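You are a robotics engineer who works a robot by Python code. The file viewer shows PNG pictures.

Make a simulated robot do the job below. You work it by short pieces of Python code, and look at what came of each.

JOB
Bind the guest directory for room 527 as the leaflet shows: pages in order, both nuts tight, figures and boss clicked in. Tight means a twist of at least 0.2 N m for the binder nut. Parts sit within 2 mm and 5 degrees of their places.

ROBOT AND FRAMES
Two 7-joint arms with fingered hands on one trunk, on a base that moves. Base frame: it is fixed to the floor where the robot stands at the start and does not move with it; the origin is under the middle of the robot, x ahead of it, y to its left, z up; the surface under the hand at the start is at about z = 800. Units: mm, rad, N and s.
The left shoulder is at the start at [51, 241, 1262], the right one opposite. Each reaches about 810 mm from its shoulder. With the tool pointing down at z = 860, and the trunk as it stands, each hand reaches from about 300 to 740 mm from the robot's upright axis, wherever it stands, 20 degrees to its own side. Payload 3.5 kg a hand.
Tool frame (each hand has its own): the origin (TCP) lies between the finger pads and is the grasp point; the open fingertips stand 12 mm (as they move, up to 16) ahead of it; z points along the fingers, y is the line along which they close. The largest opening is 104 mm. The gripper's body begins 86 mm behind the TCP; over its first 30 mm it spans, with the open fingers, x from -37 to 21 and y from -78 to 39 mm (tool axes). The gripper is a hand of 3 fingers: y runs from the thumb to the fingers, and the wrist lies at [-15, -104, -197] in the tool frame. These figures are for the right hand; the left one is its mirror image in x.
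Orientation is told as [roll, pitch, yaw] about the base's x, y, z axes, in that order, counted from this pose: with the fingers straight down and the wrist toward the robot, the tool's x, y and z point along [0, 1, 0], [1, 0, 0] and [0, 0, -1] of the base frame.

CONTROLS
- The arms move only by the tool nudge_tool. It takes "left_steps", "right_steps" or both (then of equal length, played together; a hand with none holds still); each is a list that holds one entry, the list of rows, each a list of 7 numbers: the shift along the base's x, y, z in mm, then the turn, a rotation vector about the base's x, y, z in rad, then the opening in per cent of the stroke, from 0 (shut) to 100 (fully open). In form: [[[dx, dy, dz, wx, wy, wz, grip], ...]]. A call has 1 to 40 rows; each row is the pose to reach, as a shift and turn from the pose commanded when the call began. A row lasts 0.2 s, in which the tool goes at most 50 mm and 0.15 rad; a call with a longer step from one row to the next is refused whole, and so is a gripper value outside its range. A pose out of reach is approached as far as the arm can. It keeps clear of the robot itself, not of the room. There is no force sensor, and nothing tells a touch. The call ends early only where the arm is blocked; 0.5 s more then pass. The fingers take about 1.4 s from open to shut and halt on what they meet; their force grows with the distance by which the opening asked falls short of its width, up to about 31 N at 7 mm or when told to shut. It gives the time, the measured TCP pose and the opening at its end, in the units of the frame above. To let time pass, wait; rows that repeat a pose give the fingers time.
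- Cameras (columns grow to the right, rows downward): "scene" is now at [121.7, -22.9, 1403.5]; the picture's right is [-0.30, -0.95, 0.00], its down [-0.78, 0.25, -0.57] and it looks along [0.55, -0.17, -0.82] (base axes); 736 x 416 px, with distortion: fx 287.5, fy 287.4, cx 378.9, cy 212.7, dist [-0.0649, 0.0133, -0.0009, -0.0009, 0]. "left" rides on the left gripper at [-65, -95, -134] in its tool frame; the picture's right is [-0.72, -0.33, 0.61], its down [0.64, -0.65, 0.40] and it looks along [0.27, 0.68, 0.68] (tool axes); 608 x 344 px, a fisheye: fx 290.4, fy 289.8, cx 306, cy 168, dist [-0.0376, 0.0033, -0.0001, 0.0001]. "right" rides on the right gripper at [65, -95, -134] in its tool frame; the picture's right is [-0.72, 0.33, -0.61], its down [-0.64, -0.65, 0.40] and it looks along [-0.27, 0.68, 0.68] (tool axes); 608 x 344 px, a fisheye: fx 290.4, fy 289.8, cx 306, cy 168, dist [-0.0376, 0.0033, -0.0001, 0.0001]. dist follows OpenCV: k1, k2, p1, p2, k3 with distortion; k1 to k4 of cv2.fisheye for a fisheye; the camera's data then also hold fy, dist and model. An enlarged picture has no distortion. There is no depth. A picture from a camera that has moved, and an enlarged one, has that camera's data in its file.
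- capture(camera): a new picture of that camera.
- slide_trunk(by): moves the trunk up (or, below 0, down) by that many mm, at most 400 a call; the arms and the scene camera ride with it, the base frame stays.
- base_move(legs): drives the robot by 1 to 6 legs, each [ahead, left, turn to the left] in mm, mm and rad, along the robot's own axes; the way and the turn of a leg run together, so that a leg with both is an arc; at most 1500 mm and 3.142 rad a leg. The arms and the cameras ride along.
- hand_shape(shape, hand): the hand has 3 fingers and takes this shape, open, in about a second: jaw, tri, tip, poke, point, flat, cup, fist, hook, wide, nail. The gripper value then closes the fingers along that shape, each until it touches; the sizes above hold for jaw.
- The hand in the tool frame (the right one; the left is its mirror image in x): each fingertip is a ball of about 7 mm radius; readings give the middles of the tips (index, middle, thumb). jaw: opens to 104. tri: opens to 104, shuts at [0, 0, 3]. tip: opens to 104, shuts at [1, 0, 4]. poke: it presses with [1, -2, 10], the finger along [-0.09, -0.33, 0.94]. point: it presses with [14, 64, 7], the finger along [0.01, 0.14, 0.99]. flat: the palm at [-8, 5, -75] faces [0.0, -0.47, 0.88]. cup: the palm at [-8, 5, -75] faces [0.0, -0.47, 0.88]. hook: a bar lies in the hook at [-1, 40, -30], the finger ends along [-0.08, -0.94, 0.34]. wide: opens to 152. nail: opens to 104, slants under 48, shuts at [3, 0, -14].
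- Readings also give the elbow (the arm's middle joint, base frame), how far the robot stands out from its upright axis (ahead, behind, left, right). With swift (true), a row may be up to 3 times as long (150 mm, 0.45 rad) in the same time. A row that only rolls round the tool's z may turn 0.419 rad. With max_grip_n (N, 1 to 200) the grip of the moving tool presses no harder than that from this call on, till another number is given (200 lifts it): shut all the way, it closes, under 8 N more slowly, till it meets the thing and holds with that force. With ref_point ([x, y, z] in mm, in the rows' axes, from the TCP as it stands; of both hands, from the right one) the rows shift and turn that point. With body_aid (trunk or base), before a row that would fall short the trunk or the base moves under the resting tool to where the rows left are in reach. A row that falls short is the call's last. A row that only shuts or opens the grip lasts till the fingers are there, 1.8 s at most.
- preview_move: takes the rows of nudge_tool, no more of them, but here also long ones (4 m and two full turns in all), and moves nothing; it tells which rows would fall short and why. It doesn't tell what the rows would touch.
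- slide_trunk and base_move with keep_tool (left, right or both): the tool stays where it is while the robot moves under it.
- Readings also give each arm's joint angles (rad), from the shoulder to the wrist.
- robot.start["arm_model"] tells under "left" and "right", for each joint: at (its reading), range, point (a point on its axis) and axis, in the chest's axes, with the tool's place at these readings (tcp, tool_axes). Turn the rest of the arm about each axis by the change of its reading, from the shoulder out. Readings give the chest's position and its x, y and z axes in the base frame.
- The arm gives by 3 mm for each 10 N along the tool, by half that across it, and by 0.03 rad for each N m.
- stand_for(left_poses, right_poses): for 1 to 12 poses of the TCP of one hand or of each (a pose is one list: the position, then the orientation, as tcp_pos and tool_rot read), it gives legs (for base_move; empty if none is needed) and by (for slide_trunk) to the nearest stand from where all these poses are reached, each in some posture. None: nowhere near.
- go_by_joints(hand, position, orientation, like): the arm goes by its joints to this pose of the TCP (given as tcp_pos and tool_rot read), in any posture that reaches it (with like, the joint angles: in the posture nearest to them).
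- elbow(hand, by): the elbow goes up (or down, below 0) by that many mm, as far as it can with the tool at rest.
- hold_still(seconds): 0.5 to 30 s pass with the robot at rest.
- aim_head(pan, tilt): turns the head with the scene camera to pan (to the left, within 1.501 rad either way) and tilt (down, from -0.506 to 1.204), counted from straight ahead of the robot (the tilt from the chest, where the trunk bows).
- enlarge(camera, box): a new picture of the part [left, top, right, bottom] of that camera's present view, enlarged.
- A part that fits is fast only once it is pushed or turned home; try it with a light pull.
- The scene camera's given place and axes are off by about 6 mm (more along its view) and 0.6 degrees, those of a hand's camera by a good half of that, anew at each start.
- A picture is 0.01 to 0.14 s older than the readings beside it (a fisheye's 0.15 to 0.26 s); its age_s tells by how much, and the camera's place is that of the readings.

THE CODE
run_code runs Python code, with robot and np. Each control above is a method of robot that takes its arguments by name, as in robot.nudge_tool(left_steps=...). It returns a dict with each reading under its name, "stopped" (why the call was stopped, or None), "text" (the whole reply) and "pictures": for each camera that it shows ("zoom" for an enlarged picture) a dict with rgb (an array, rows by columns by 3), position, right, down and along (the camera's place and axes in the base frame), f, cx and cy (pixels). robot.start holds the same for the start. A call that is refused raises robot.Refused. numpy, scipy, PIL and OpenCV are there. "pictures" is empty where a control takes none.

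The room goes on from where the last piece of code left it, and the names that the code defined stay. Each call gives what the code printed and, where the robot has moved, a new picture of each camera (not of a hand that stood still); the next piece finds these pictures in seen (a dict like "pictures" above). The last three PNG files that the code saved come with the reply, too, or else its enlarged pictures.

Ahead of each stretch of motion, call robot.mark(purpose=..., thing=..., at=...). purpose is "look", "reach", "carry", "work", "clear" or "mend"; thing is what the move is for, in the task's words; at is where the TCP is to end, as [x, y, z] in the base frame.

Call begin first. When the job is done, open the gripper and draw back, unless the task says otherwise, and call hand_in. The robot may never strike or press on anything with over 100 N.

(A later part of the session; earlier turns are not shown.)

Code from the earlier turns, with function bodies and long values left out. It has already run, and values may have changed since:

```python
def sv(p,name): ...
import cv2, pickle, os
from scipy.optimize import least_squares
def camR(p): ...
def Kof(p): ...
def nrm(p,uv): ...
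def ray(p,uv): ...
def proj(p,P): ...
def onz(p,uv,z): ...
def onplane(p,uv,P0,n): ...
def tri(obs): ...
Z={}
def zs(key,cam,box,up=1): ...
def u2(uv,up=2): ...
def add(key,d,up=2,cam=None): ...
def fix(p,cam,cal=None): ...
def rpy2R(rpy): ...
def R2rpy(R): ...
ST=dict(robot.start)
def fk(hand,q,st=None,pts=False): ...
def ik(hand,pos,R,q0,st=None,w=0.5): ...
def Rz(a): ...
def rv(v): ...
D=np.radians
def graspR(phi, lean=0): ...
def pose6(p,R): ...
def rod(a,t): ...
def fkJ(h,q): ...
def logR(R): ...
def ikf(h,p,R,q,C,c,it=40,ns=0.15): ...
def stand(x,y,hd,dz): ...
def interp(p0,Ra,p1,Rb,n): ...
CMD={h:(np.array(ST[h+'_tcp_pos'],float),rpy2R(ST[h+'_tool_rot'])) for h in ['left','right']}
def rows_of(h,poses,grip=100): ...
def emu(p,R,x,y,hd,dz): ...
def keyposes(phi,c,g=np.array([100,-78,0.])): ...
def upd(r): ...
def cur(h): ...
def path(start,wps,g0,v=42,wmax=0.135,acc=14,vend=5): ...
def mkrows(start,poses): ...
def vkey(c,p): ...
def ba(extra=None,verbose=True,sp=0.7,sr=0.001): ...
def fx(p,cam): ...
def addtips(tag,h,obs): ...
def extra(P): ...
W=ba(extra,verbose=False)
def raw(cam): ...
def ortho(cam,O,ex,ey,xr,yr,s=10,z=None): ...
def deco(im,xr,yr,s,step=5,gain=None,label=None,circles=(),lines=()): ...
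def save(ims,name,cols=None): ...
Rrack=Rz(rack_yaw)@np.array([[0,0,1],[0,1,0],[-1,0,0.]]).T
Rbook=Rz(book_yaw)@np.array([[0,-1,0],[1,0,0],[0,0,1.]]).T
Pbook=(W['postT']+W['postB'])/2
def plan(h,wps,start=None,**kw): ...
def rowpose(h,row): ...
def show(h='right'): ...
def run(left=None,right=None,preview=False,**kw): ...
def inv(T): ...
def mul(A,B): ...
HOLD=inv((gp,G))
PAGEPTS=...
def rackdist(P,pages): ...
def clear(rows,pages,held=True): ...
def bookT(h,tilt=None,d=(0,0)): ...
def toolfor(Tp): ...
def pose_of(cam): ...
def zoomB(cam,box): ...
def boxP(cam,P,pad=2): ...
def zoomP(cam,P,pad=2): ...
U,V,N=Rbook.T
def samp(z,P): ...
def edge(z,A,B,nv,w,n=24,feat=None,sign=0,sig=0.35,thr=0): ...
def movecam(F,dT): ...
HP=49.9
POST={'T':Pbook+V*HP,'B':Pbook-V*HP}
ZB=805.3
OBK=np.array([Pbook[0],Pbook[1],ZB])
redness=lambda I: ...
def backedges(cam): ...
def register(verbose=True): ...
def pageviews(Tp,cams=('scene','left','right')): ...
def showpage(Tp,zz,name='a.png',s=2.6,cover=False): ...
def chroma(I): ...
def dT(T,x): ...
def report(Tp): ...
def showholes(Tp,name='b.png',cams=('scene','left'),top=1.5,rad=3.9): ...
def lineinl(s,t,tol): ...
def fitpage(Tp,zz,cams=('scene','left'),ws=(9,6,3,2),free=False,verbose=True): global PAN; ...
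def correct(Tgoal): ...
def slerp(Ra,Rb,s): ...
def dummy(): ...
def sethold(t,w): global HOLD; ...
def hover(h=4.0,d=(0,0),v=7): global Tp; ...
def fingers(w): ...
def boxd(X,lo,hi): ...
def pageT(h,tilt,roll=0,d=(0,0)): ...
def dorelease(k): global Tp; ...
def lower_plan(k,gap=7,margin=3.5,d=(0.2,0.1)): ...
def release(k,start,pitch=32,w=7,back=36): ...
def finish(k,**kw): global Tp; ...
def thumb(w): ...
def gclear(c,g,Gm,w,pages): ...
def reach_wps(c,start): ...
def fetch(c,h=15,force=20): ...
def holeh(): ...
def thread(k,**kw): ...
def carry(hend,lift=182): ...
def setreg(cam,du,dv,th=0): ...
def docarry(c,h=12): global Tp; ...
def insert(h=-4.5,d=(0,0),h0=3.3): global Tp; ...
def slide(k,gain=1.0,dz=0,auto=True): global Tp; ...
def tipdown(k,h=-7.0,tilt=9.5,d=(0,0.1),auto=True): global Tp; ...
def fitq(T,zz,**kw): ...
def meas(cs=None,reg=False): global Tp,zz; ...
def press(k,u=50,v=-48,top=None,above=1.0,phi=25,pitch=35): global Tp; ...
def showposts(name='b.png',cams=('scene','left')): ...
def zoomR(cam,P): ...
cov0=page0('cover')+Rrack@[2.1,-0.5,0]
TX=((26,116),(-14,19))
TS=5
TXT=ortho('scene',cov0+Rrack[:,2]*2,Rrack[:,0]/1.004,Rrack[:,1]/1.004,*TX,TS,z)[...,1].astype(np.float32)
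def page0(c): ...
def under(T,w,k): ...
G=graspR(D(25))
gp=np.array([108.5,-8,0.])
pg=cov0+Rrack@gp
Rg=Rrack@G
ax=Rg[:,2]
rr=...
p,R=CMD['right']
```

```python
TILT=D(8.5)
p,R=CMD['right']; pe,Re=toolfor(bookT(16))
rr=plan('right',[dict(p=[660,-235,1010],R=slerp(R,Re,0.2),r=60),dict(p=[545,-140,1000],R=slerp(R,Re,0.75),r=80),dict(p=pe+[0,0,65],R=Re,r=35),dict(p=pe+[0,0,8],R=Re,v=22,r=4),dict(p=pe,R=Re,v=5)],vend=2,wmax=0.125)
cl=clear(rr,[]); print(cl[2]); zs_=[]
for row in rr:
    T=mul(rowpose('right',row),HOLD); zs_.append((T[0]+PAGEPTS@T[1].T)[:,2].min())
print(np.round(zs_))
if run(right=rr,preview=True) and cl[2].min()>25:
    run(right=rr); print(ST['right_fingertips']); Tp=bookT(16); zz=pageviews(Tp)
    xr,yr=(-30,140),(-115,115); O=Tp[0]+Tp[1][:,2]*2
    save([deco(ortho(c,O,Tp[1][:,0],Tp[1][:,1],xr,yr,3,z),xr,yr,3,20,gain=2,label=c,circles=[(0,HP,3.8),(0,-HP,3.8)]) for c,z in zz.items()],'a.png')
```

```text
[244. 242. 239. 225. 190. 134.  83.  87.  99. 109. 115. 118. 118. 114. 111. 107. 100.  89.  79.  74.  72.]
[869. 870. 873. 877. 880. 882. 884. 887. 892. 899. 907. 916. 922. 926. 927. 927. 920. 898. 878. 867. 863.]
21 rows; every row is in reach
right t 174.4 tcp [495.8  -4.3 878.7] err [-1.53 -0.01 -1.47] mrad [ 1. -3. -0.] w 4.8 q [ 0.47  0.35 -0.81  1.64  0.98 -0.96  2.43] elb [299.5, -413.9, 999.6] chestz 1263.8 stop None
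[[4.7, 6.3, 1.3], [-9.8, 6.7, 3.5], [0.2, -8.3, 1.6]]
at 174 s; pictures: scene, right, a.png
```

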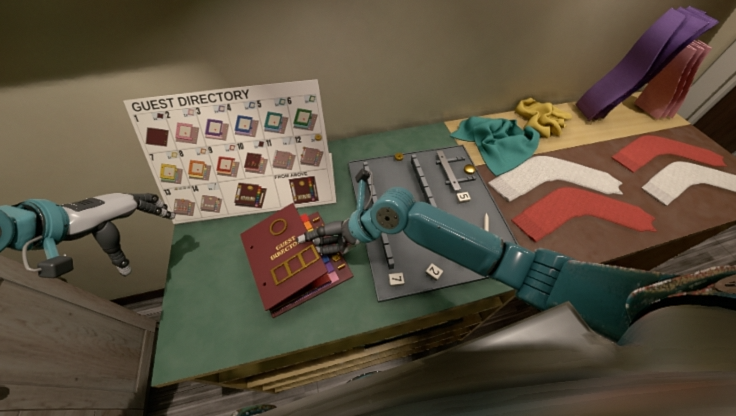

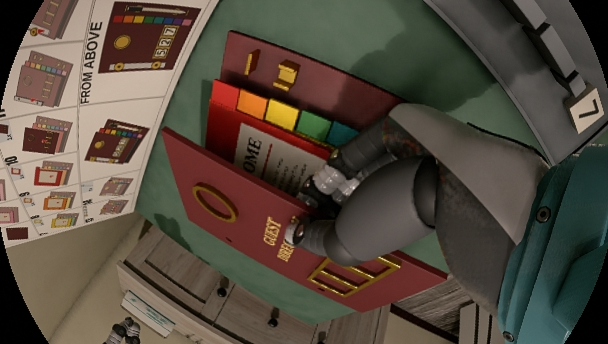

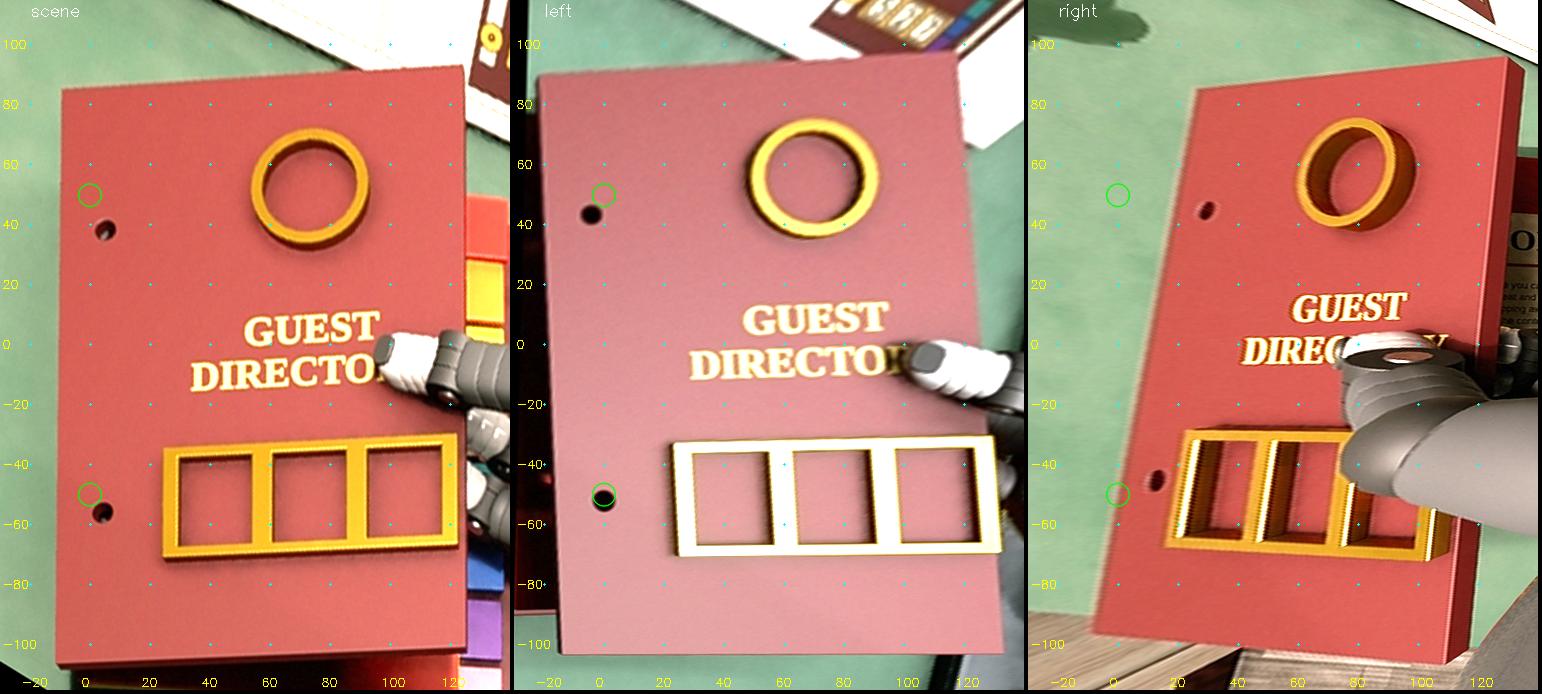

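```python
def findcircle(im,s,rad,rng):
    I=cv2.GaussianBlur(np.log(im.astype(np.float32)+6),(0,0),0.15*s); gx=cv2.Sobel(I,cv2.CV_32F,1,0); gy=cv2.Sobel(I,cv2.CV_32F,0,1)
    H,Wd=im.shape[:2]; acc=np.zeros((H,Wd),np.float32)
    for a in np.linspace(0,2*np.pi,48,endpoint=False):
        m=np.sqrt(np.linalg.norm(gx*np.cos(a)+gy*np.sin(a),axis=2)); M=np.float32([[1,0,-rad*s*np.cos(a)],[0,1,-rad*s*np.sin(a)]]); acc+=cv2.warpAffine(m,M,(Wd,H))
    yy,xx=np.mgrid[:H,:Wd]; acc[np.hypot(xx-Wd/2,yy-H/2)>rng*s]=0
    y,x=np.unravel_index(np.argmax(acc),acc.shape); return ((x+.5)-Wd/2)/s,(H/2-(y+.5))/s
def ptfit(T,obs):
    o=np.array([x[0] for x in obs]); d=np.array([x[1]-x[0] for x in obs]); d/=np.linalg.norm(d,axis=1)[:,None]; M=np.array([x[2] for x in obs],float); w=np.array([x[3] for x in obs])
    def f(x):
        T1=dT(T,x); return (np.cross(T1[0]+M@T1[1].T-o,d)*w[:,None]).ravel()
    s=least_squares(f,np.zeros(6),loss='soft_l1',f_scale=0.5); return dT(T,s.x),np.linalg.norm(s.fun.reshape(-1,3),axis=1)/w
def textobs(T,z,rng):
    out=[]; O=T[0]+T[1][:,2]*2; u,v,n=T[1].T
    for (a,b,c,d_) in ((30,58,-12,1),(50,90,2,17)):
        t=TXT[int((TX[1][1]-d_)*TS):int((TX[1][1]-c)*TS),int((a-TX[0][0])*TS):int((b-TX[0][0])*TS)]
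        im=ortho('',O,u,v,(a-rng,b+rng),(c-rng,d_+rng),TS,z)[...,1].astype(np.float32); r=cv2.matchTemplate(im,t,cv2.TM_CCOEFF_NORMED); y,x=np.unravel_index(r.argmax(),r.shape)
        if r.max()>0.5: m=np.array([(a+b)/2,(c+d_)/2]); out.append((z['position'],O+u*(m[0]+x/TS-rng)+v*(m[1]-y/TS+rng),[m[0],m[1],2],0.5))
    return out
def measC(rng0=14):
    global Tp,zz
    zz=pageviews(Tp,('scene','left'))
    for it,rng in enumerate((rng0,4,2)):
        obs=[]; O=Tp[0]+Tp[1][:,2]*2; u,v,n=Tp[1].T
        if it==1: zh={(c,sg):zoomP(c,[O+v*(sg*HP+b)+u*a for a in(-9,9) for b in(-9,9)]) for c in zz for sg in(1,-1)}
        for c,z in zz.items():
            obs+=textobs(Tp,z,min(rng,10))
            for sg in (1,-1):
                s=6 if it==0 else 16; e=rng+5; x,y=findcircle(ortho(c,O+v*sg*HP,u,v,(-e,e),(-e,e),s,z if it==0 else zh[c,sg]),s,3.7,rng)
                obs.append((z['position'],O+v*(sg*HP+y)+u*x,[0,sg*HP,2],1.0))
        Tp,e=ptfit(Tp,obs)
    print('res',e); report(Tp); H2=mul(inv(cur('right')),Tp); print('tcp in page',inv(H2)[0],np.degrees(logR(H2[1]@HOLD[1].T)))
_showholes=showholes
def showholes(Tp,name='a.png',cams=('scene','left')): _showholes(Tp,name,cams,top=2.0)
measC(); showholes(Tp)
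```

```text
res [0.31 0.7  0.06 0.44 0.78 0.89 0.12 0.13]
holes (u,v,h of mid-plane over post top): ('T', array([ 3.21, -2.83,  3.86])) ('B', array([ 3.59, -2.62, 10.3 ])) tilt 13.4 roll -3.7
tcp in page [102.85  -7.05  -1.29] [-6.06 -0.82  1.37]
at 174 s; pictures: a.png
```

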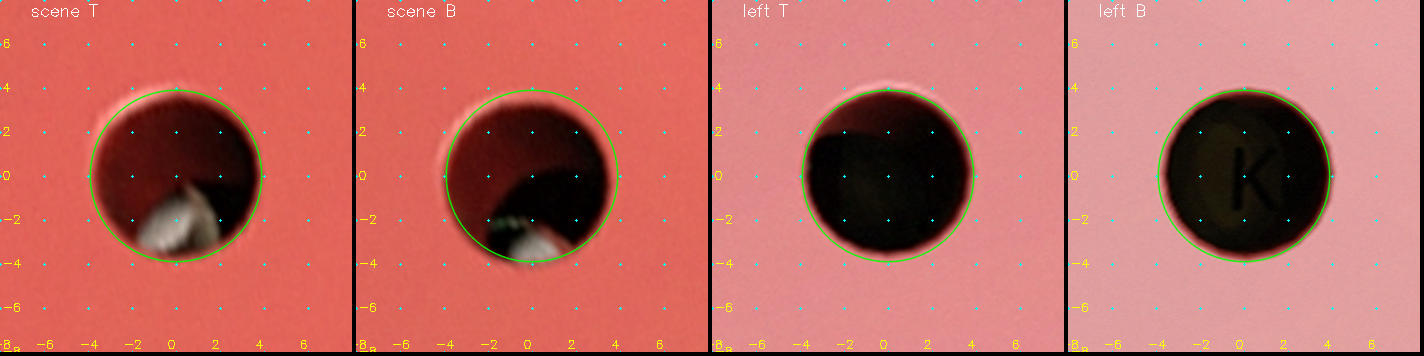

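```python
for t in (7,8,9,10): print(t,under(correct(bookT(-4,D(t))),1,8))
TILT=D(9)
def hoverC(h=5.5,d=(0,0),v=6):
    global Tp
    Tg=bookT(h,d=d); T=correct(Tg); rr=plan('right',[dict(p=T[0],R=T[1],v=v)],vend=1.5,acc=4); rr.append(rr[-1])
    run(right=rr); print(ST['right_fingertips']); Tp=Tg; measC(9); showholes(Tp)
hoverC()
```

```text
7 -6.222087226834333
8 -4.392866262774556
9 -2.7044029067567212
10 -0.7604293313400117
right t 176.2 tcp [500.3  -4.2 869.7] err [ 2.99 -1.91 -0.7 ] mrad [-3. -4.  1.] w 2.3 q [ 0.43  0.35 -0.79  1.58  1.07 -0.83  2.28] elb [291.5, -412.8, 996.7] chestz 1263.6 stop None
[[6.4, 4.3, 1.9], [-12.6, 5.0, 3.5], [0.8, -7.2, 2.3]]
res [0.18 0.54 0.23 0.14 0.52 0.43 0.13 0.06]
holes (u,v,h of mid-plane over post top): ('T', array([-2.84,  2.94,  2.18])) ('B', array([-1.68,  3.02,  6.21])) tilt 9.96 roll -2.32
tcp in page [108.84  -8.64  -2.29] [-7.69 -1.6   3.07]
at 176 s; pictures: scene, right, a.png
```

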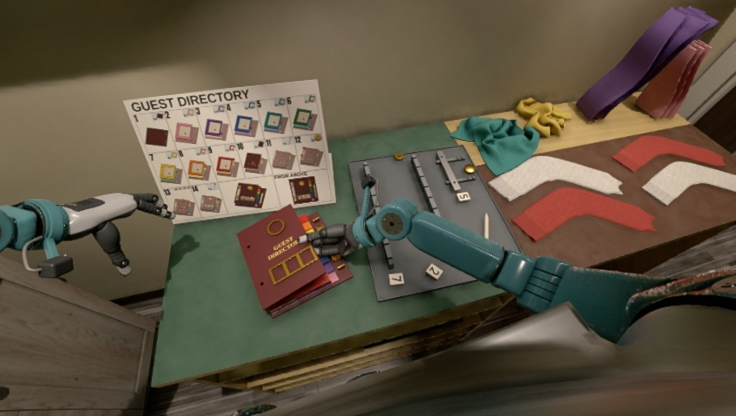

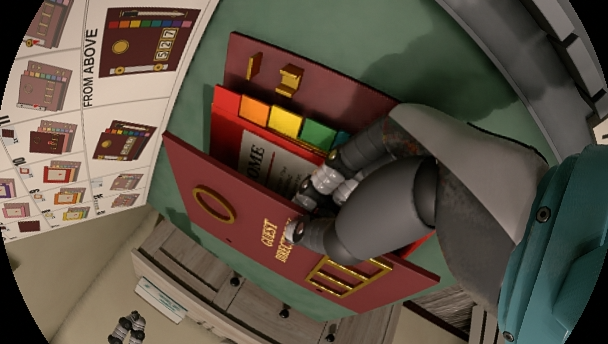

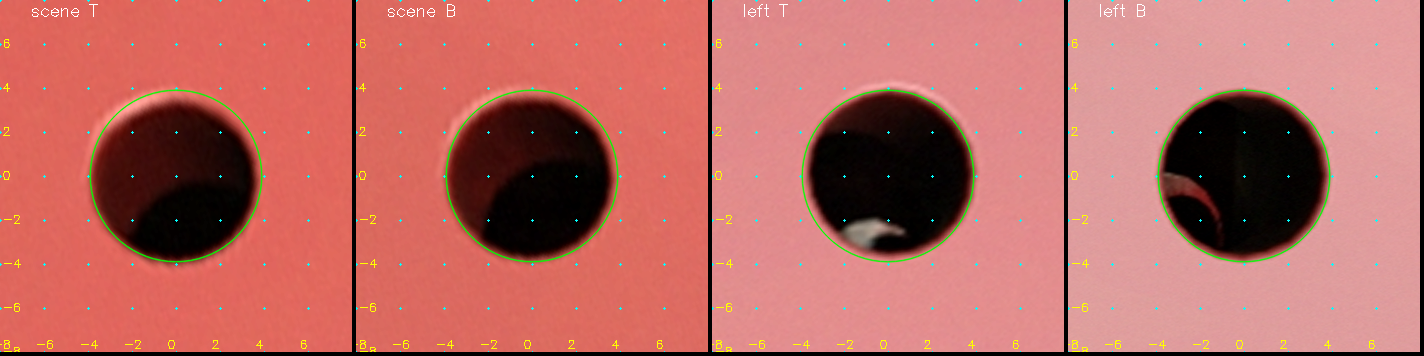

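```python
print(under(CMD['right'],2,8))
Tg=pageT(3.2,D(10),D(0),(0.2,0.1)); T=correct(Tg); print(T[0]-CMD['right'][0],under(T,2,8))
L=[(p,R,0) for p,R in interp(*CMD['right'],*T,4)]; L.append(L[-1])
run(right=mkrows(CMD['right'],L)); print(ST['right_fingertips']); Tp=Tg; measC(9); showholes(Tp)
```

```text
5.717190301366946
[-3.52 -4.02 -1.36] 4.376106655888616
right t 177.3 tcp [496.4  -6.3 869.9] err [2.6  0.01 0.86] mrad [-8. -7. -2.] w 1.4 q [ 0.39  0.36 -0.78  1.61  1.03 -0.79  2.28] elb [283.0, -416.9, 996.6] chestz 1263.6 stop None
[[6.4, 4.3, 1.9], [-12.3, 3.9, 2.3], [0.8, -7.2, 2.3]]
res [0.03 0.49 0.04 0.23 0.49 0.57 0.1  0.09]
holes (u,v,h of mid-plane over post top): ('T', array([ 0.26, -0.55, -4.7 ])) ('B', array([-0.29, -0.38,  1.13])) tilt 13.6 roll -3.35
tcp in page [108.25  -8.43  -2.92] [-12.08  -2.04   4.71]
at 177 s; pictures: scene, right, a.png
```

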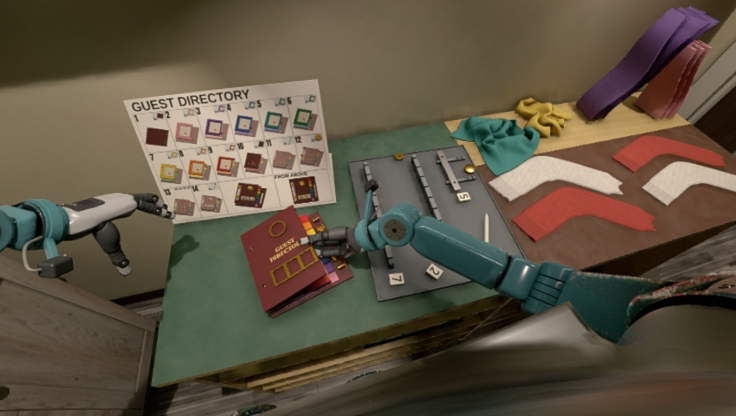

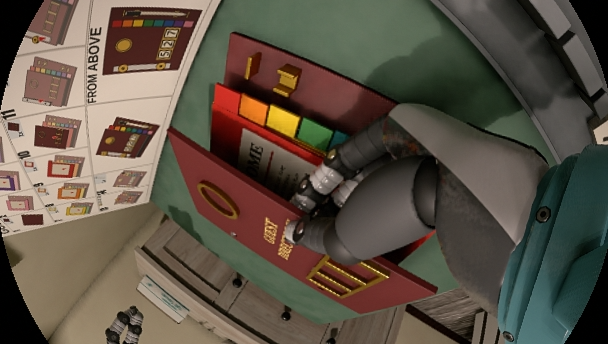

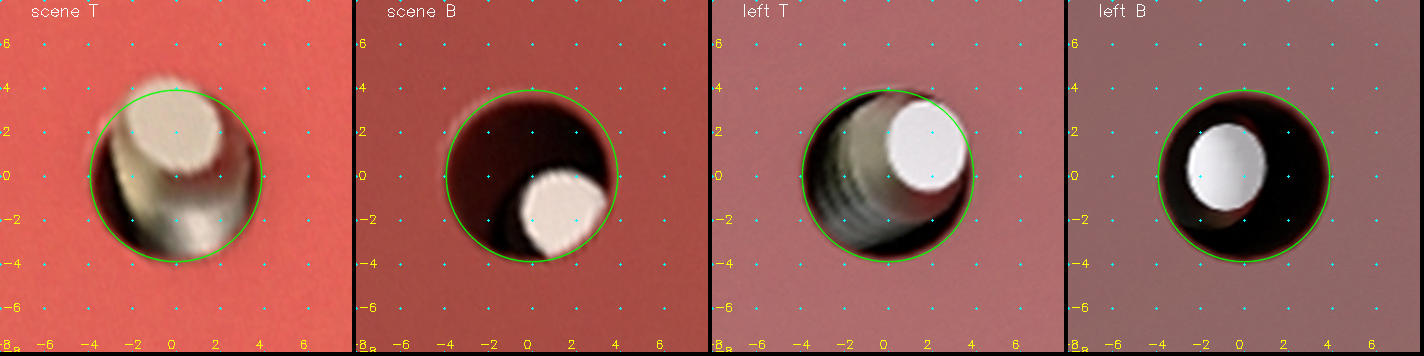

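```python
p,R=CMD['right']; Rr=Rbook@G@rv([-D(20),0,0]); q=p+U*1.3+V*0.3; q[2]=840
while under((q,Rr),2,8)<3: q[2]+=0.25
L=[]
for s in (0.15,0.35,0.58,0.8,0.95,1):
    Rs=slerp(R,Rr,s**1.3); ps=p+(q-p)*s
    while under((ps,Rs),2,8)<3: ps[2]+=0.25
    L.append((ps,Rs,0))
print(np.array([x[0][2] for x in L]))
rr=mkrows(CMD['right'],L)
if run(right=rr,preview=True):
    run(right=rr,max_grip_n=12); print(ST['right_fingertips']); Tp=pageT(-13,D(10)); measC(9); showholes(Tp)
```

```text
[866.9  864.04 860.75 857.61 855.46 854.75]
6 rows; every row is in reach
right t 179.0 tcp [494.4  -7.8 853.8] err [-0.18 -0.41 -0.95] mrad [ 0. -2.  3.] w 0.8 q [ 0.56  0.3  -0.88  1.61  0.83 -1.19  2.62] elb [321.7, -392.3, 1007.4] chestz 1263.9 stop None
[[6.9, 7.5, 2.9], [-11.0, 4.1, 3.9], [0.0, -4.4, 2.2]]
res [0.14 0.45 0.02 0.23 0.48 0.53 0.03 0.08]
holes (u,v,h of mid-plane over post top): ('T', array([ -1.12,   0.6 , -10.39])) ('B', array([-4.45,  1.62,  3.47])) tilt 4.62 roll -7.98
tcp in page [109.81  -9.11  -1.44] [14.48  0.76  6.73]
at 179 s; pictures: scene, right, a.png
```

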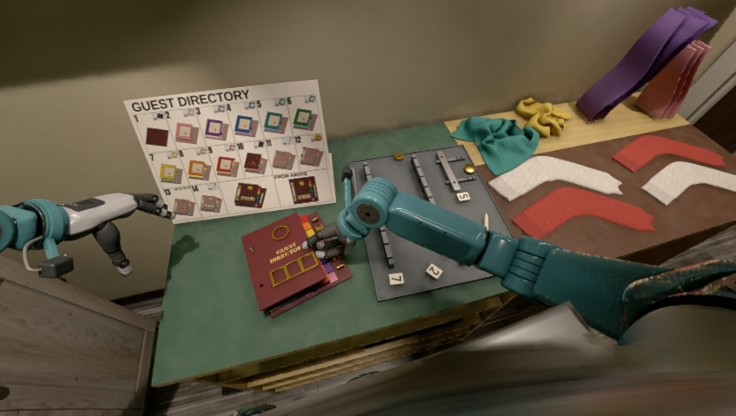

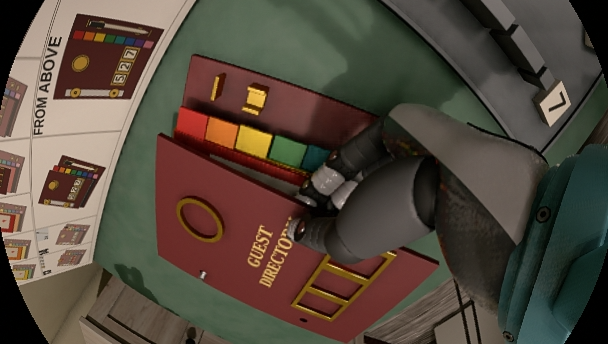

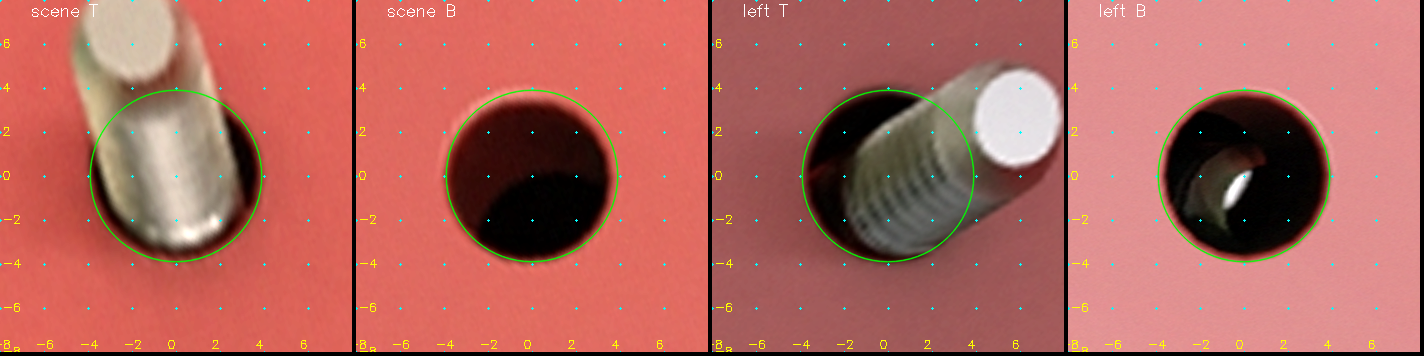

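```python
def posttop(k,cams=('scene','left')):
    obs=[];out=[]
    for c in cams:
        z=zoomP(c,[POST[k]+U*a+V*b for a in(-8,8) for b in(-8,8)]); x,y=findcircle(ortho(c,POST[k],U,V,(-6,6),(-6,6),20,z),20,2.0,3); out.append((round(x,2),round(y,2)))
    return out
print(posttop('T')); showposts('a.png')
```

```text
[(np.float64(-1.48), np.float64(0.72)), (np.float64(-0.42), np.float64(0.28))]
at 179 s; pictures: a.png
```

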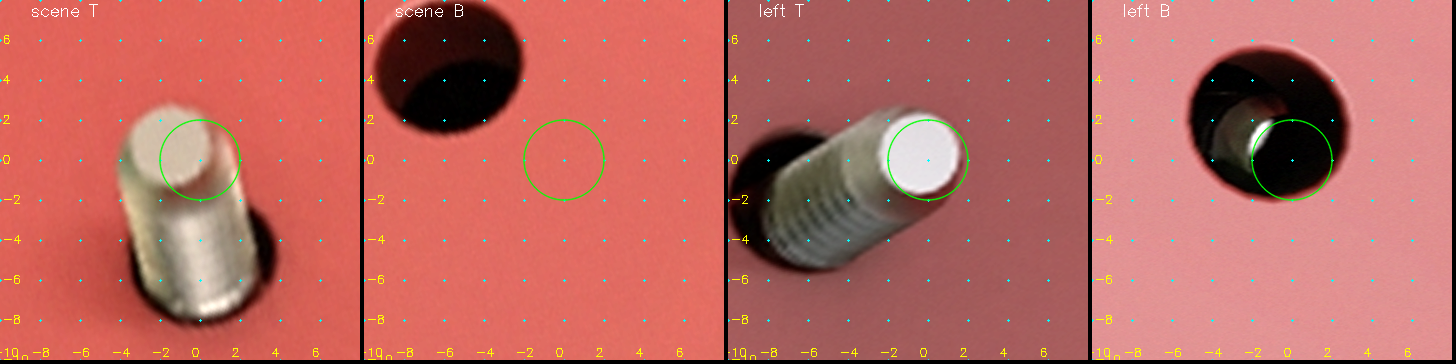

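```python
p,R=CMD['right']; Q=Rz(D(1.9)); c=POST['T']; p1=c+Q@(p-c)+U*0.7-V*0.6+[0,0,0.8]; R1=rv(U*D(4))@Q@R; print(under((p1,R1),2,8))
L=[(a,b,0) for a,b in interp(p,R,p1,R1,4)]; L.append(L[-1])
run(right=mkrows(CMD['right'],L)); print(ST['right_fingertips']); Tp=pageT(-7,D(6),D(-4)); measC(9); showholes(Tp); print(posttop('T'))
```

```text
3.5186900718847394
right t 180.6 tcp [498.   -9.5 856. ] err [-0.32 -0.82  0.45] mrad [-4. -1.  1.] w 0.0 q [ 0.55  0.32 -0.88  1.62  0.82 -1.14  2.55] elb [319.5, -398.2, 1008.0] chestz 1263.9 stop None
[[4.8, 5.5, 2.9], [-12.0, 6.0, 3.9], [1.3, -2.8, 1.2]]
res [0.05 0.41 0.07 0.13 0.55 0.36 0.12 0.08]
holes (u,v,h of mid-plane over post top): ('T', array([ -7.1 ,   4.97, -15.99])) ('B', array([ -6.93,   4.97, -15.7 ])) tilt 10.3 roll -0.16
tcp in page [118.68 -13.14   2.05] [11.15  1.43  0.88]
[(np.float64(-0.78), np.float64(-1.98)), (np.float64(-2.78), np.float64(0.62))]
at 181 s; pictures: scene, right, a.png
```

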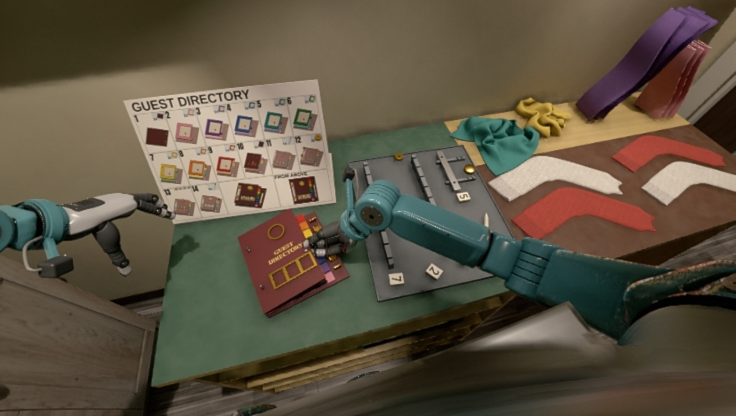

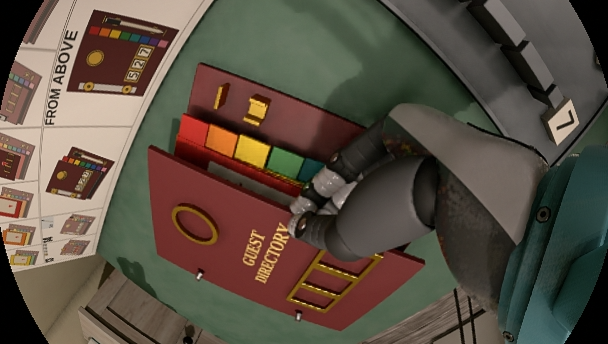

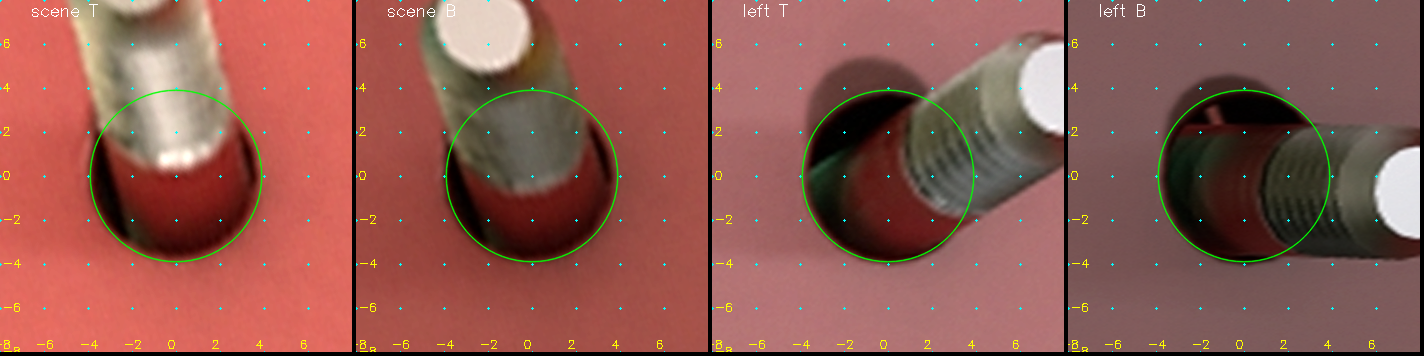

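```python
p,R=CMD['right']; Rr=Rz(D(1.9))@Rbook@G@rv([-D(32),0,0]); zb=-Rr[:,2].copy(); zb[2]=0; zb/=np.linalg.norm(zb)
q=p+zb*1.0; q[2]=848
L=[(p+(q-p)*0.35,slerp(R,Rr,0.35),0),(p+(q-p)*0.75,slerp(R,Rr,0.75),4),(q,Rr,7),(q+zb*5,Rr,9),(q+zb*14+[0,0,1],Rr,11),(q+zb*26+[0,0,8],Rr,14),(q+zb*36+[0,0,25],Rr,18),(q+zb*40+[0,0,40],Rr,20)]
sh=U*7-V*4.5; print([round(under((a+sh,b),g,8),1) for a,b,g in L])
rr=mkrows(CMD['right'],L)
if run(right=rr,preview=True):
    robot.mark(purpose='clear',thing='front cover',at=list(map(float,L[-1][0]))); run(right=rr)
    Tp=pageT(-17,0,0,(-7,4.5)); measC(8); showholes(Tp); sv(zz['left'],'b.png'); sv(zz['scene'],'c.png')
```

```text
[np.float64(3.5), np.float64(1.1), np.float64(0.3), np.float64(0.9), np.float64(2.7), np.float64(13.1), np.float64(28.5), np.float64(42.7)]
8 rows; every row is in reach
right t 182.8 tcp [498.3 -49.1 887.1] err [ 0.16  0.57 -0.9 ] mrad [ 5. -3.  1.] w 21.1 q [ 0.67  0.35 -0.89  1.74  0.84 -1.49  2.72] elb [347.6, -400.5, 1029.9] chestz 1263.7 stop None
res [0.02 0.4  0.09 0.21 0.5  0.39 0.09 0.05]
holes (u,v,h of mid-plane over post top): ('T', array([ -6.41,   4.05, -18.39])) ('B', array([ -6.85,   4.05, -18.38])) tilt 1.25 roll -0.0
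tcp in page [153.97 -26.38  53.55] [32.59  1.99  1.24]
at 183 s; pictures: scene, right, a.png, b.png, c.png
```

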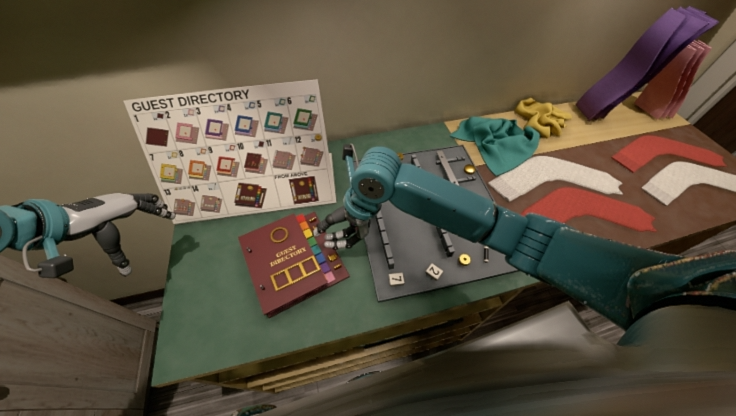

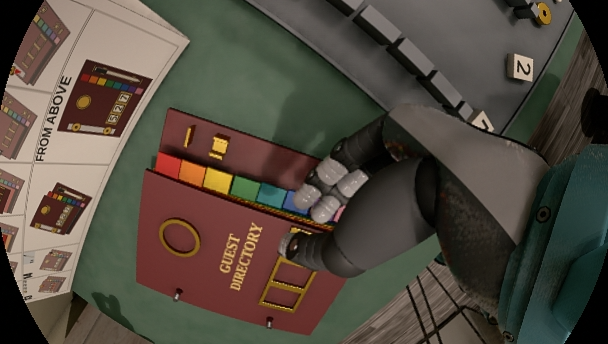

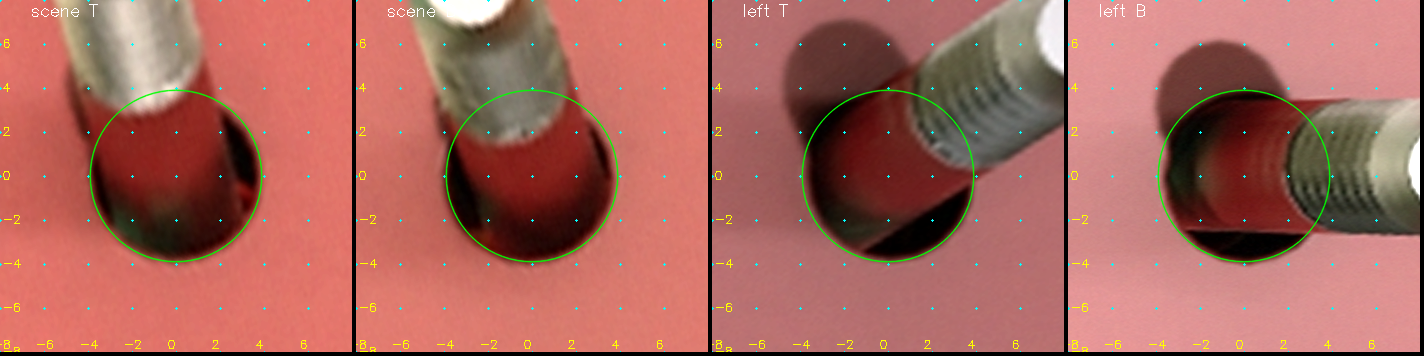

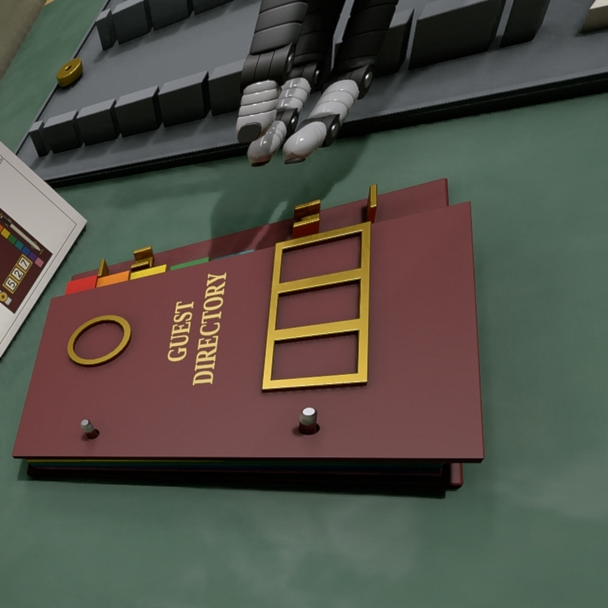

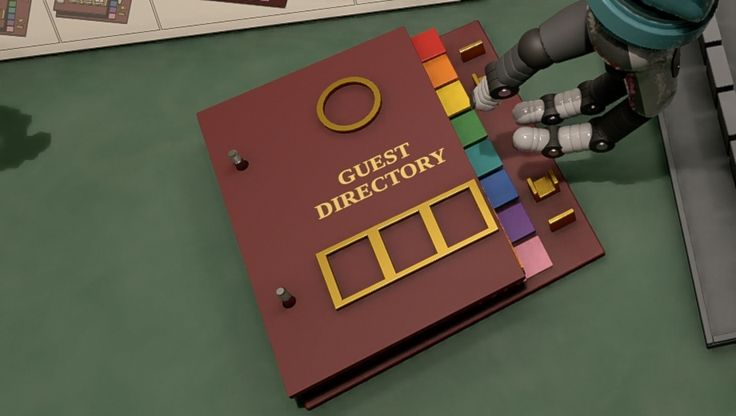

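```python
def shiftbook(du,dv,th=0):
    global Pbook,Rbook,U,V,N,POST,OBK
    Pbook=Pbook+U*du+V*dv; Rbook=Rz(th)@Rbook; U,V,N=Rbook.T; POST={'T':Pbook+V*HP,'B':Pbook-V*HP}; OBK=np.array([Pbook[0],Pbook[1],ZB])
shiftbook(-6.6,4.1)
def posts3d(cams=('scene','left')):
    out={}
    for k in 'TB':
        m=posttop(k,cams); X,e=tri([(pose_of(c),proj(pose_of(c),POST[k]+U*a+V*b)) for c,(a,b) in zip(cams,m)]); out[k]=X; print(k,m,(X-POST[k])@Rbook,e)
    return out
PP=posts3d(); showposts('b.png')
z=zoomR('scene',[[370,-130,810],[830,-110,810],[400,-500,810],[830,-480,810]]); sv(z,'a.png')
print(ST['robot x, y, heading'],ST['chest position'])
```

```text
T [(np.float64(-0.22), np.float64(-0.02)), (np.float64(-0.52), np.float64(0.28))] [-0.29  0.39 -0.47] [0.07, 0.07]
B [(np.float64(-0.12), np.float64(-0.02)), (np.float64(-0.22), np.float64(0.38))] [-0.12  0.28 -0.33] [0.13, 0.13]
[63.3, -129.2, 0.196] [92.1, -122.4, 1263.7]
at 183 s; pictures: b.png, a.png
```

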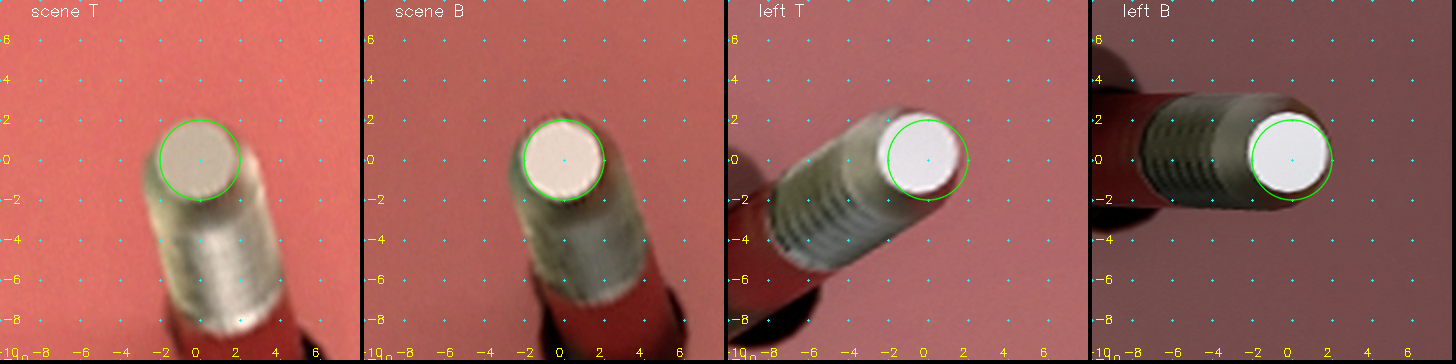

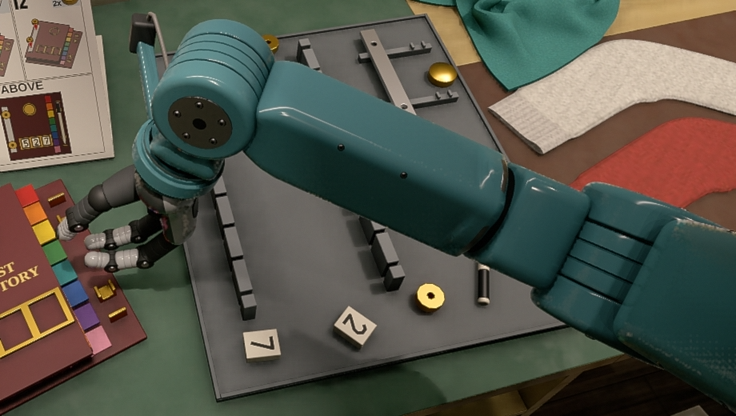

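```python
shiftbook(-0.2,0.3)
s1=fx(Z['s1'],'scene'); r1=fx(Z['r1'],'right')
for k in ['barN','barF','nut1','pentip','t7a','t7b','t7c','t7d','t2a','t2b','t2c','t2d','t5a','t5b','t5c','trayFR','trayNR','trayNL','trayFL']: print(k,W[k])
print('boss',onz(s1,u2((1049,218)),819),'pen',onz(s1,u2([(1116,397),(1116,590)]),813),'nut2',onz(z,[(269,42)],819))
LOC=dict(bar=(712,-388,820),nut2=(785,-265,815),boss=(708,-455,815),t5=(615,-404,815),pen=(500,-450,815),nut1=(441,-353,815),t7=(414,-194,815),postT=tuple(POST['T']),postB=tuple(POST['B']),slot7=tuple(OBK+Rbook@[102,-52,40]),ring=tuple(OBK+Rbook@[70,56,40]),clip=tuple(OBK+Rbook@[159,0,12]))
def yawrange(h,p,C,c,seed=None):
    q0=np.array([0.5,0.5,0.1,1.5,0.8,-1.7,0.5]); y0=0 if h=='right' else 0
    best=None
    for y0 in (D(30),D(0),D(60),D(-30),D(90)):
        q,e,m,P=ikf(h,np.array(p,float),rpy2R([0,0,y0]),q0,C,c,it=30)
        if e<1.5: break
    else: return None
    out=[]
    for sg in (-1,1):
        qq=q; y=y0
        for i in range(20):
            q2,e,m,P=ikf(h,np.array(p,float),rpy2R([0,0,y+sg*D(12)]),qq,C,c,it=12)
            if e>1.5: break
            qq=q2; y+=sg*D(12)
        out.append(int(round(np.degrees(y))))
    return out
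for st in [(63,-129,D(11),0),(63,-129,D(31),0),(63,-129,D(31),-100),(70,-200,D(31),-60)]:
    C,c=stand(*st); print(np.array(st),{k:yawrange('right',p,C,c) for k,p in LOC.items()})
```

```text
barN [ 664.47 -392.66  822.54]
barF [ 761.99 -382.93  825.12]
nut1 [ 440.82 -355.52  819.63]
pentip [ 561.67 -450.29  812.62]
t7a [ 425.91 -209.82  818.79]
t7b [ 402.56 -209.6   821.27]
t7c [ 402.27 -179.71  821.79]
t7d [ 425.52 -179.85  821.28]
t2a [ 439.55 -278.55  820.16]
t2b [ 418.51 -299.27  819.2 ]
t2c [ 402.1  -281.33  820.92]
t2d [ 423.21 -261.    822.06]
t5a [ 633.53 -421.55  814.57]
t5b [ 604.07 -419.33  821.58]
t5c [ 601.55 -389.91  820.81]
trayFR [ 821.06 -468.68  808.99]
trayNR [ 404.77 -500.34  813.95]
trayNL [ 373.23 -149.5   810.83]
trayFL [ 788.87 -113.51  809.01]
boss [[ 713.6  -451.75  819.  ]] pen [[ 561.26 -449.91  813.  ]
 [ 431.13 -404.48  813.  ]] nut2 [[ 784.81 -262.63  819.  ]]
[  63.   -129.      0.19    0.  ] {'bar': [-78, 54], 'nut2': [-12, 12], 'boss': [-78, 42], 't5': [-138, 114], 'pen': [-210, 210], 'nut1': [-114, 258], 't7': [-90, 270], 'postT': [18, 102], 'postB': [-6, 150], 'slot7': [-30, 186], 'ring': [-18, 102], 'clip': [-54, 138]}
[  63.   -129.      0.54    0.  ] {'bar': [-126, 90], 'nut2': [-66, 66], 'boss': [-126, 66], 't5': [-210, 186], 'pen': [-210, 222], 'nut1': [-114, 270], 't7': [-90, 270], 'postT': [-42, 150], 'postB': [-30, 258], 'slot7': [-54, 270], 'ring': [-66, 162], 'clip': [-78, 246]}
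[  63.   -129.      0.54 -100.  ] {'bar': [-78, 114], 'nut2': [-90, 78], 'boss': [-150, 90], 't5': [-210, 210], 'pen': [-210, 222], 'nut1': [36, 264], 't7': [90, 318], 'postT': [-6, 162], 'postB': [18, 270], 'slot7': [18, 270], 'ring': [-6, 186], 'clip': [-6, 258]}
[  70.   -200.      0.54  -60.  ] {'bar': [-138, 126], 'nut2': [-78, 78], 'boss': [-150, 114], 't5': [-210, 222], 'pen': [-114, 246], 'nut1': [48, 300], 't7': [-54, 270], 'postT': [-18, 126], 'postB': [-6, 186], 'slot7': [-30, 270], 'ring': [-42, 138], 'clip': [-54, 246]}
at 183 s; pictures: none, as the robot has not moved
```

```python
for st in [(63,-129,D(35),0),(60,-160,D(35),0),(63,-129,D(33),-50)]:
    C,c=stand(*st); print(np.array(st),{k:yawrange('right',p,C,c) for k,p in LOC.items()})
    print('left',[ikf('left',np.array(p,float),R,np.array(ST['left_joint angles']),C,c)[1:3] for p,R in [CMD['left'],(OBK+Rbook@[40,90,45],rpy2R([0,0,D(-50)])),(OBK+Rbook@[5,0,45],rpy2R([0,0,D(-67)]))]])
    for nm,KP in dict(bar=[(np.array([713,-388,900.]),rpy2R([0,0,D(95.7)])),(np.array([713,-388,822.]),rpy2R([0,0,D(95.7)])),(np.array([650,-300,920.]),rpy2R([0,0,D(100)])),(Pbook+[0,0,60],rpy2R([0,0,D(113)])),(Pbook,rpy2R([0,0,D(113)]))],
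                      screw=[(POST['B']+[0,0,0],rpy2R([0,0,D(y)])) for y in (100,140,170,100,50,20,0,-20)],screwT=[(POST['T']+[0,0,0],rpy2R([0,0,D(y)])) for y in (100,130,150,100,50,20,0,-20)]).items():
        print(nm,robot.preview_move(right_steps=[rows_of('right',[emu2 for emu2 in [(Rz(0.196-st[2])@(p-[st[0],st[1],st[3]])+[63.3,-129.2,0],Rz(0.196-st[2])@R) for p,R in KP]])])['text'].split('\n')[0][:160])
dummy()
```

```text
[  63.   -129.      0.61    0.  ] {'bar': [-126, 90], 'nut2': [-78, 66], 'boss': [-126, 66], 't5': [-210, 198], 'pen': [-210, 222], 'nut1': [-114, 270], 't7': [-90, 270], 'postT': [-54, 162], 'postB': [-30, 270], 'slot7': [-54, 270], 'ring': [-90, 174], 'clip': [-90, 258]}
left [(np.float64(3.012862559450566e-11), np.float64(0.8915012424017238)), (np.float64(2.836676746368918), np.float64(0.05139863228678232)), (np.float64(7.621105930730176e-10), np.float64(0.5007075914029085))]
bar right hand would fall short: row 2 (row 2: the arm is stretched; short by 6.0 mm and 0.0 rad; another posture of the arm reaches the last pose; with body_aid th
screw right hand would fall short: row 2, 3, 4 (row 2: joint 6, 7 at its end (1 is at the shoulder); short by 2.0 mm and 1.937 rad; another posture of the arm reaches
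screwT right hand would fall short: row 2, 3, 4 (row 2: the arm would meet the robot's body; short by 0.0 mm and 1.798 rad; another posture of the arm reaches the last
[  60.   -160.      0.61    0.  ] {'bar': [-126, 90], 'nut2': [-66, 66], 'boss': [-126, 78], 't5': [-210, 198], 'pen': [-210, 234], 'nut1': [-102, 270], 't7': [-78, 270], 'postT': [-30, 138], 'postB': [-30, 210], 'slot7': [-54, 270], 'ring': [-66, 150], 'clip': [-90, 246]}
left [(np.float64(5.200687300214034e-11), np.float64(0.8848364697847915)), (np.float64(15.519328762975602), np.float64(0.027321023932950994)), (np.float64(1.629669681058758e-09), np.float64(0.5115250028317645))]
bar every row is in reach
screw right hand would fall short: row 2, 3, 4 (row 2: the arm would meet the robot's body; short by 0.0 mm and 1.972 rad; another posture of the arm reaches the last
screwT right hand would fall short: row 2, 3, 4 (row 2: the arm would meet the robot's body; short by 0.0 mm and 1.78 rad; another posture of the arm reaches the last 
[  63.   -129.      0.58  -50.  ] {'bar': [-138, 102], 'nut2': [-90, 78], 'boss': [-138, 78], 't5': [-210, 198], 'pen': [-210, 222], 'nut1': [6, 270], 't7': [60, 300], 'postT': [-42, 162], 'postB': [-18, 270], 'slot7': [-42, 270], 'ring': [-42, 186], 'clip': [-66, 258]}
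left [(np.float64(1.9475998332037126e-11), np.float64(0.8368984028904334)), (np.float64(1.0932710067043947e-07), np.float64(0.30400072411112095)), (np.float64(1.6180821899829e-10), np.float64(0.6081147725600995))]
bar right hand would fall short: row 4, 5 (row 4: joint 6, 7 at its end (1 is at the shoulder); short by 182.0 mm and 2.496 rad; another posture of the arm reaches 
screw right hand would fall short: row 2, 3, 4 (row 2: joint 6, 7 at its end (1 is at the shoulder); short by 2.0 mm and 2.286 rad; another posture of the arm reaches
screwT right hand would fall short: row 2, 3, 4 (row 2: the arm would meet the robot's body; short by 0.0 mm and 1.85 rad; another posture of the arm reaches the last
at 183 s; pictures: scene, a.png
```

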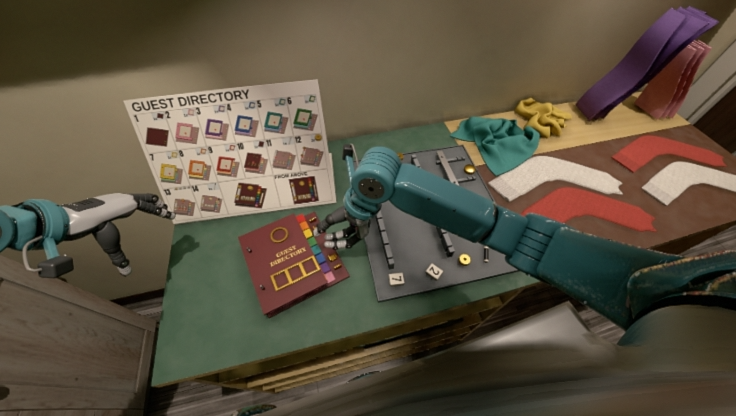

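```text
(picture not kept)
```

```python
def sweep(h,p,C,c,ys,q0,tilt=None):
    q=np.array(q0,float)
    for y in ys:
        R=rpy2R([0,0,D(y)]) if tilt is None else rpy2R([0,0,D(y)])@rv([D(tilt),0,0])
        q,e,m,P=ikf(h,np.array(p,float),R,q,C,c,it=30); print(y,q,round(e,1),P[3])
C,c=stand(63,-129,D(35),0)
sweep('right',POST['B'],C,c,range(-40,181,20),[0.5,0.5,0.1,1.5,0.8,-1.7,0.5])
print('left'); sweep('left',POST['B'],C,c,range(100,-141,-20),[0.5,0.5,0.1,1.5,0.8,-1.7,0.5])
```

```text
-40 [ 0.37 -0.4  -0.59  1.34 -0.83 -1.99  1.74] 4.2 [ 248.51 -128.03 1007.66]
-20 [ 0.27 -0.32 -0.66  1.53 -0.81 -1.85  1.43] 0.0 [ 241.54 -159.59  989.75]
0 [ 0.23 -0.18 -0.73  1.7  -0.67 -1.73  1.18] 0.0 [ 254.24 -196.14  974.88]
20 [ 0.25 -0.01 -0.79  1.83 -0.44 -1.62  0.97] 0.0 [ 288.07 -233.14  968.06]
40 [ 0.36  0.2  -0.89  1.91 -0.14 -1.49  0.83] 0.0 [ 345.45 -267.07  977.47]
60 [ 0.51  0.38 -1.02  1.94  0.18 -1.29  0.68] 0.0 [ 404.86 -290.7  1005.04]
80 [ 0.64  0.49 -1.1   1.89  0.49 -1.09  0.38] 0.0 [ 442.3  -300.76 1032.83]
100 [ 0.74  0.52 -1.14  1.8   0.85 -0.98 -0.07] 0.0 [ 462.2  -296.93 1051.6 ]
120 [ 0.81  0.49 -1.14  1.65  1.19 -1.02 -0.59] 0.0 [ 470.91 -279.17 1061.45]
140 [ 0.88  0.41 -1.15  1.48  1.42 -1.18 -1.03] 0.0 [ 474.32 -249.52 1069.74]
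160 [ 0.97  0.31 -1.19  1.28  1.55 -1.36 -1.4 ] 0.0 [ 474.68 -212.11 1082.7 ]
180 [ 1.06  0.19 -1.27  1.09  1.61 -1.53 -1.74] 0.0 [ 468.37 -171.51 1098.27]
left
100 [ 0.49 -0.4  -0.79  1.16 -0.62 -1.98  1.83] 21.1 [ 148.52   60.58 1021.73]
80 [ 0.38 -0.35 -0.83  1.38 -0.68 -1.83  1.49] 0.0 [ 118.58   56.13 1002.66]
60 [ 0.34 -0.22 -0.89  1.56 -0.57 -1.7   1.21] 0.0 [ 92.2   82.46 985.99]
40 [ 0.39 -0.05 -0.96  1.7  -0.34 -1.58  1.  ] 0.0 [ 76.3  129.5  980.19]
20 [ 0.51  0.13 -1.06  1.78 -0.04 -1.43  0.85] 0.0 [ 72.67 190.85 991.92]
0 [ 0.65  0.27 -1.16  1.79  0.26 -1.23  0.63] 0.0 [  75.67  242.12 1016.1 ]
-20 [ 0.76  0.33 -1.21  1.74  0.58 -1.05  0.27] 0.0 [  81.76  270.63 1037.82]
-40 [ 0.83  0.34 -1.21  1.62  0.94 -0.98 -0.22] 0.0 [  94.63  280.45 1052.87]
-60 [ 0.89  0.28 -1.2   1.46  1.25 -1.07 -0.73] 0.0 [ 116.22  275.39 1063.01]
-80 [ 0.96  0.18 -1.2   1.25  1.44 -1.24 -1.17] 0.0 [ 146.21  260.53 1075.54]
-100 [ 1.03  0.05 -1.23  1.01  1.54 -1.43 -1.56] 0.0 [ 180.47  235.94 1092.81]
-120 [ 1.1  -0.12 -1.26  0.73  1.54 -1.61 -1.94] 0.0 [ 213.7   197.67 1112.81]
-140 [ 1.17 -0.38 -1.23  0.27  1.38 -1.76 -2.41] 0.1 [ 245.85  129.5  1143.94]
at 183 s; pictures: none, as the robot has not moved
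```

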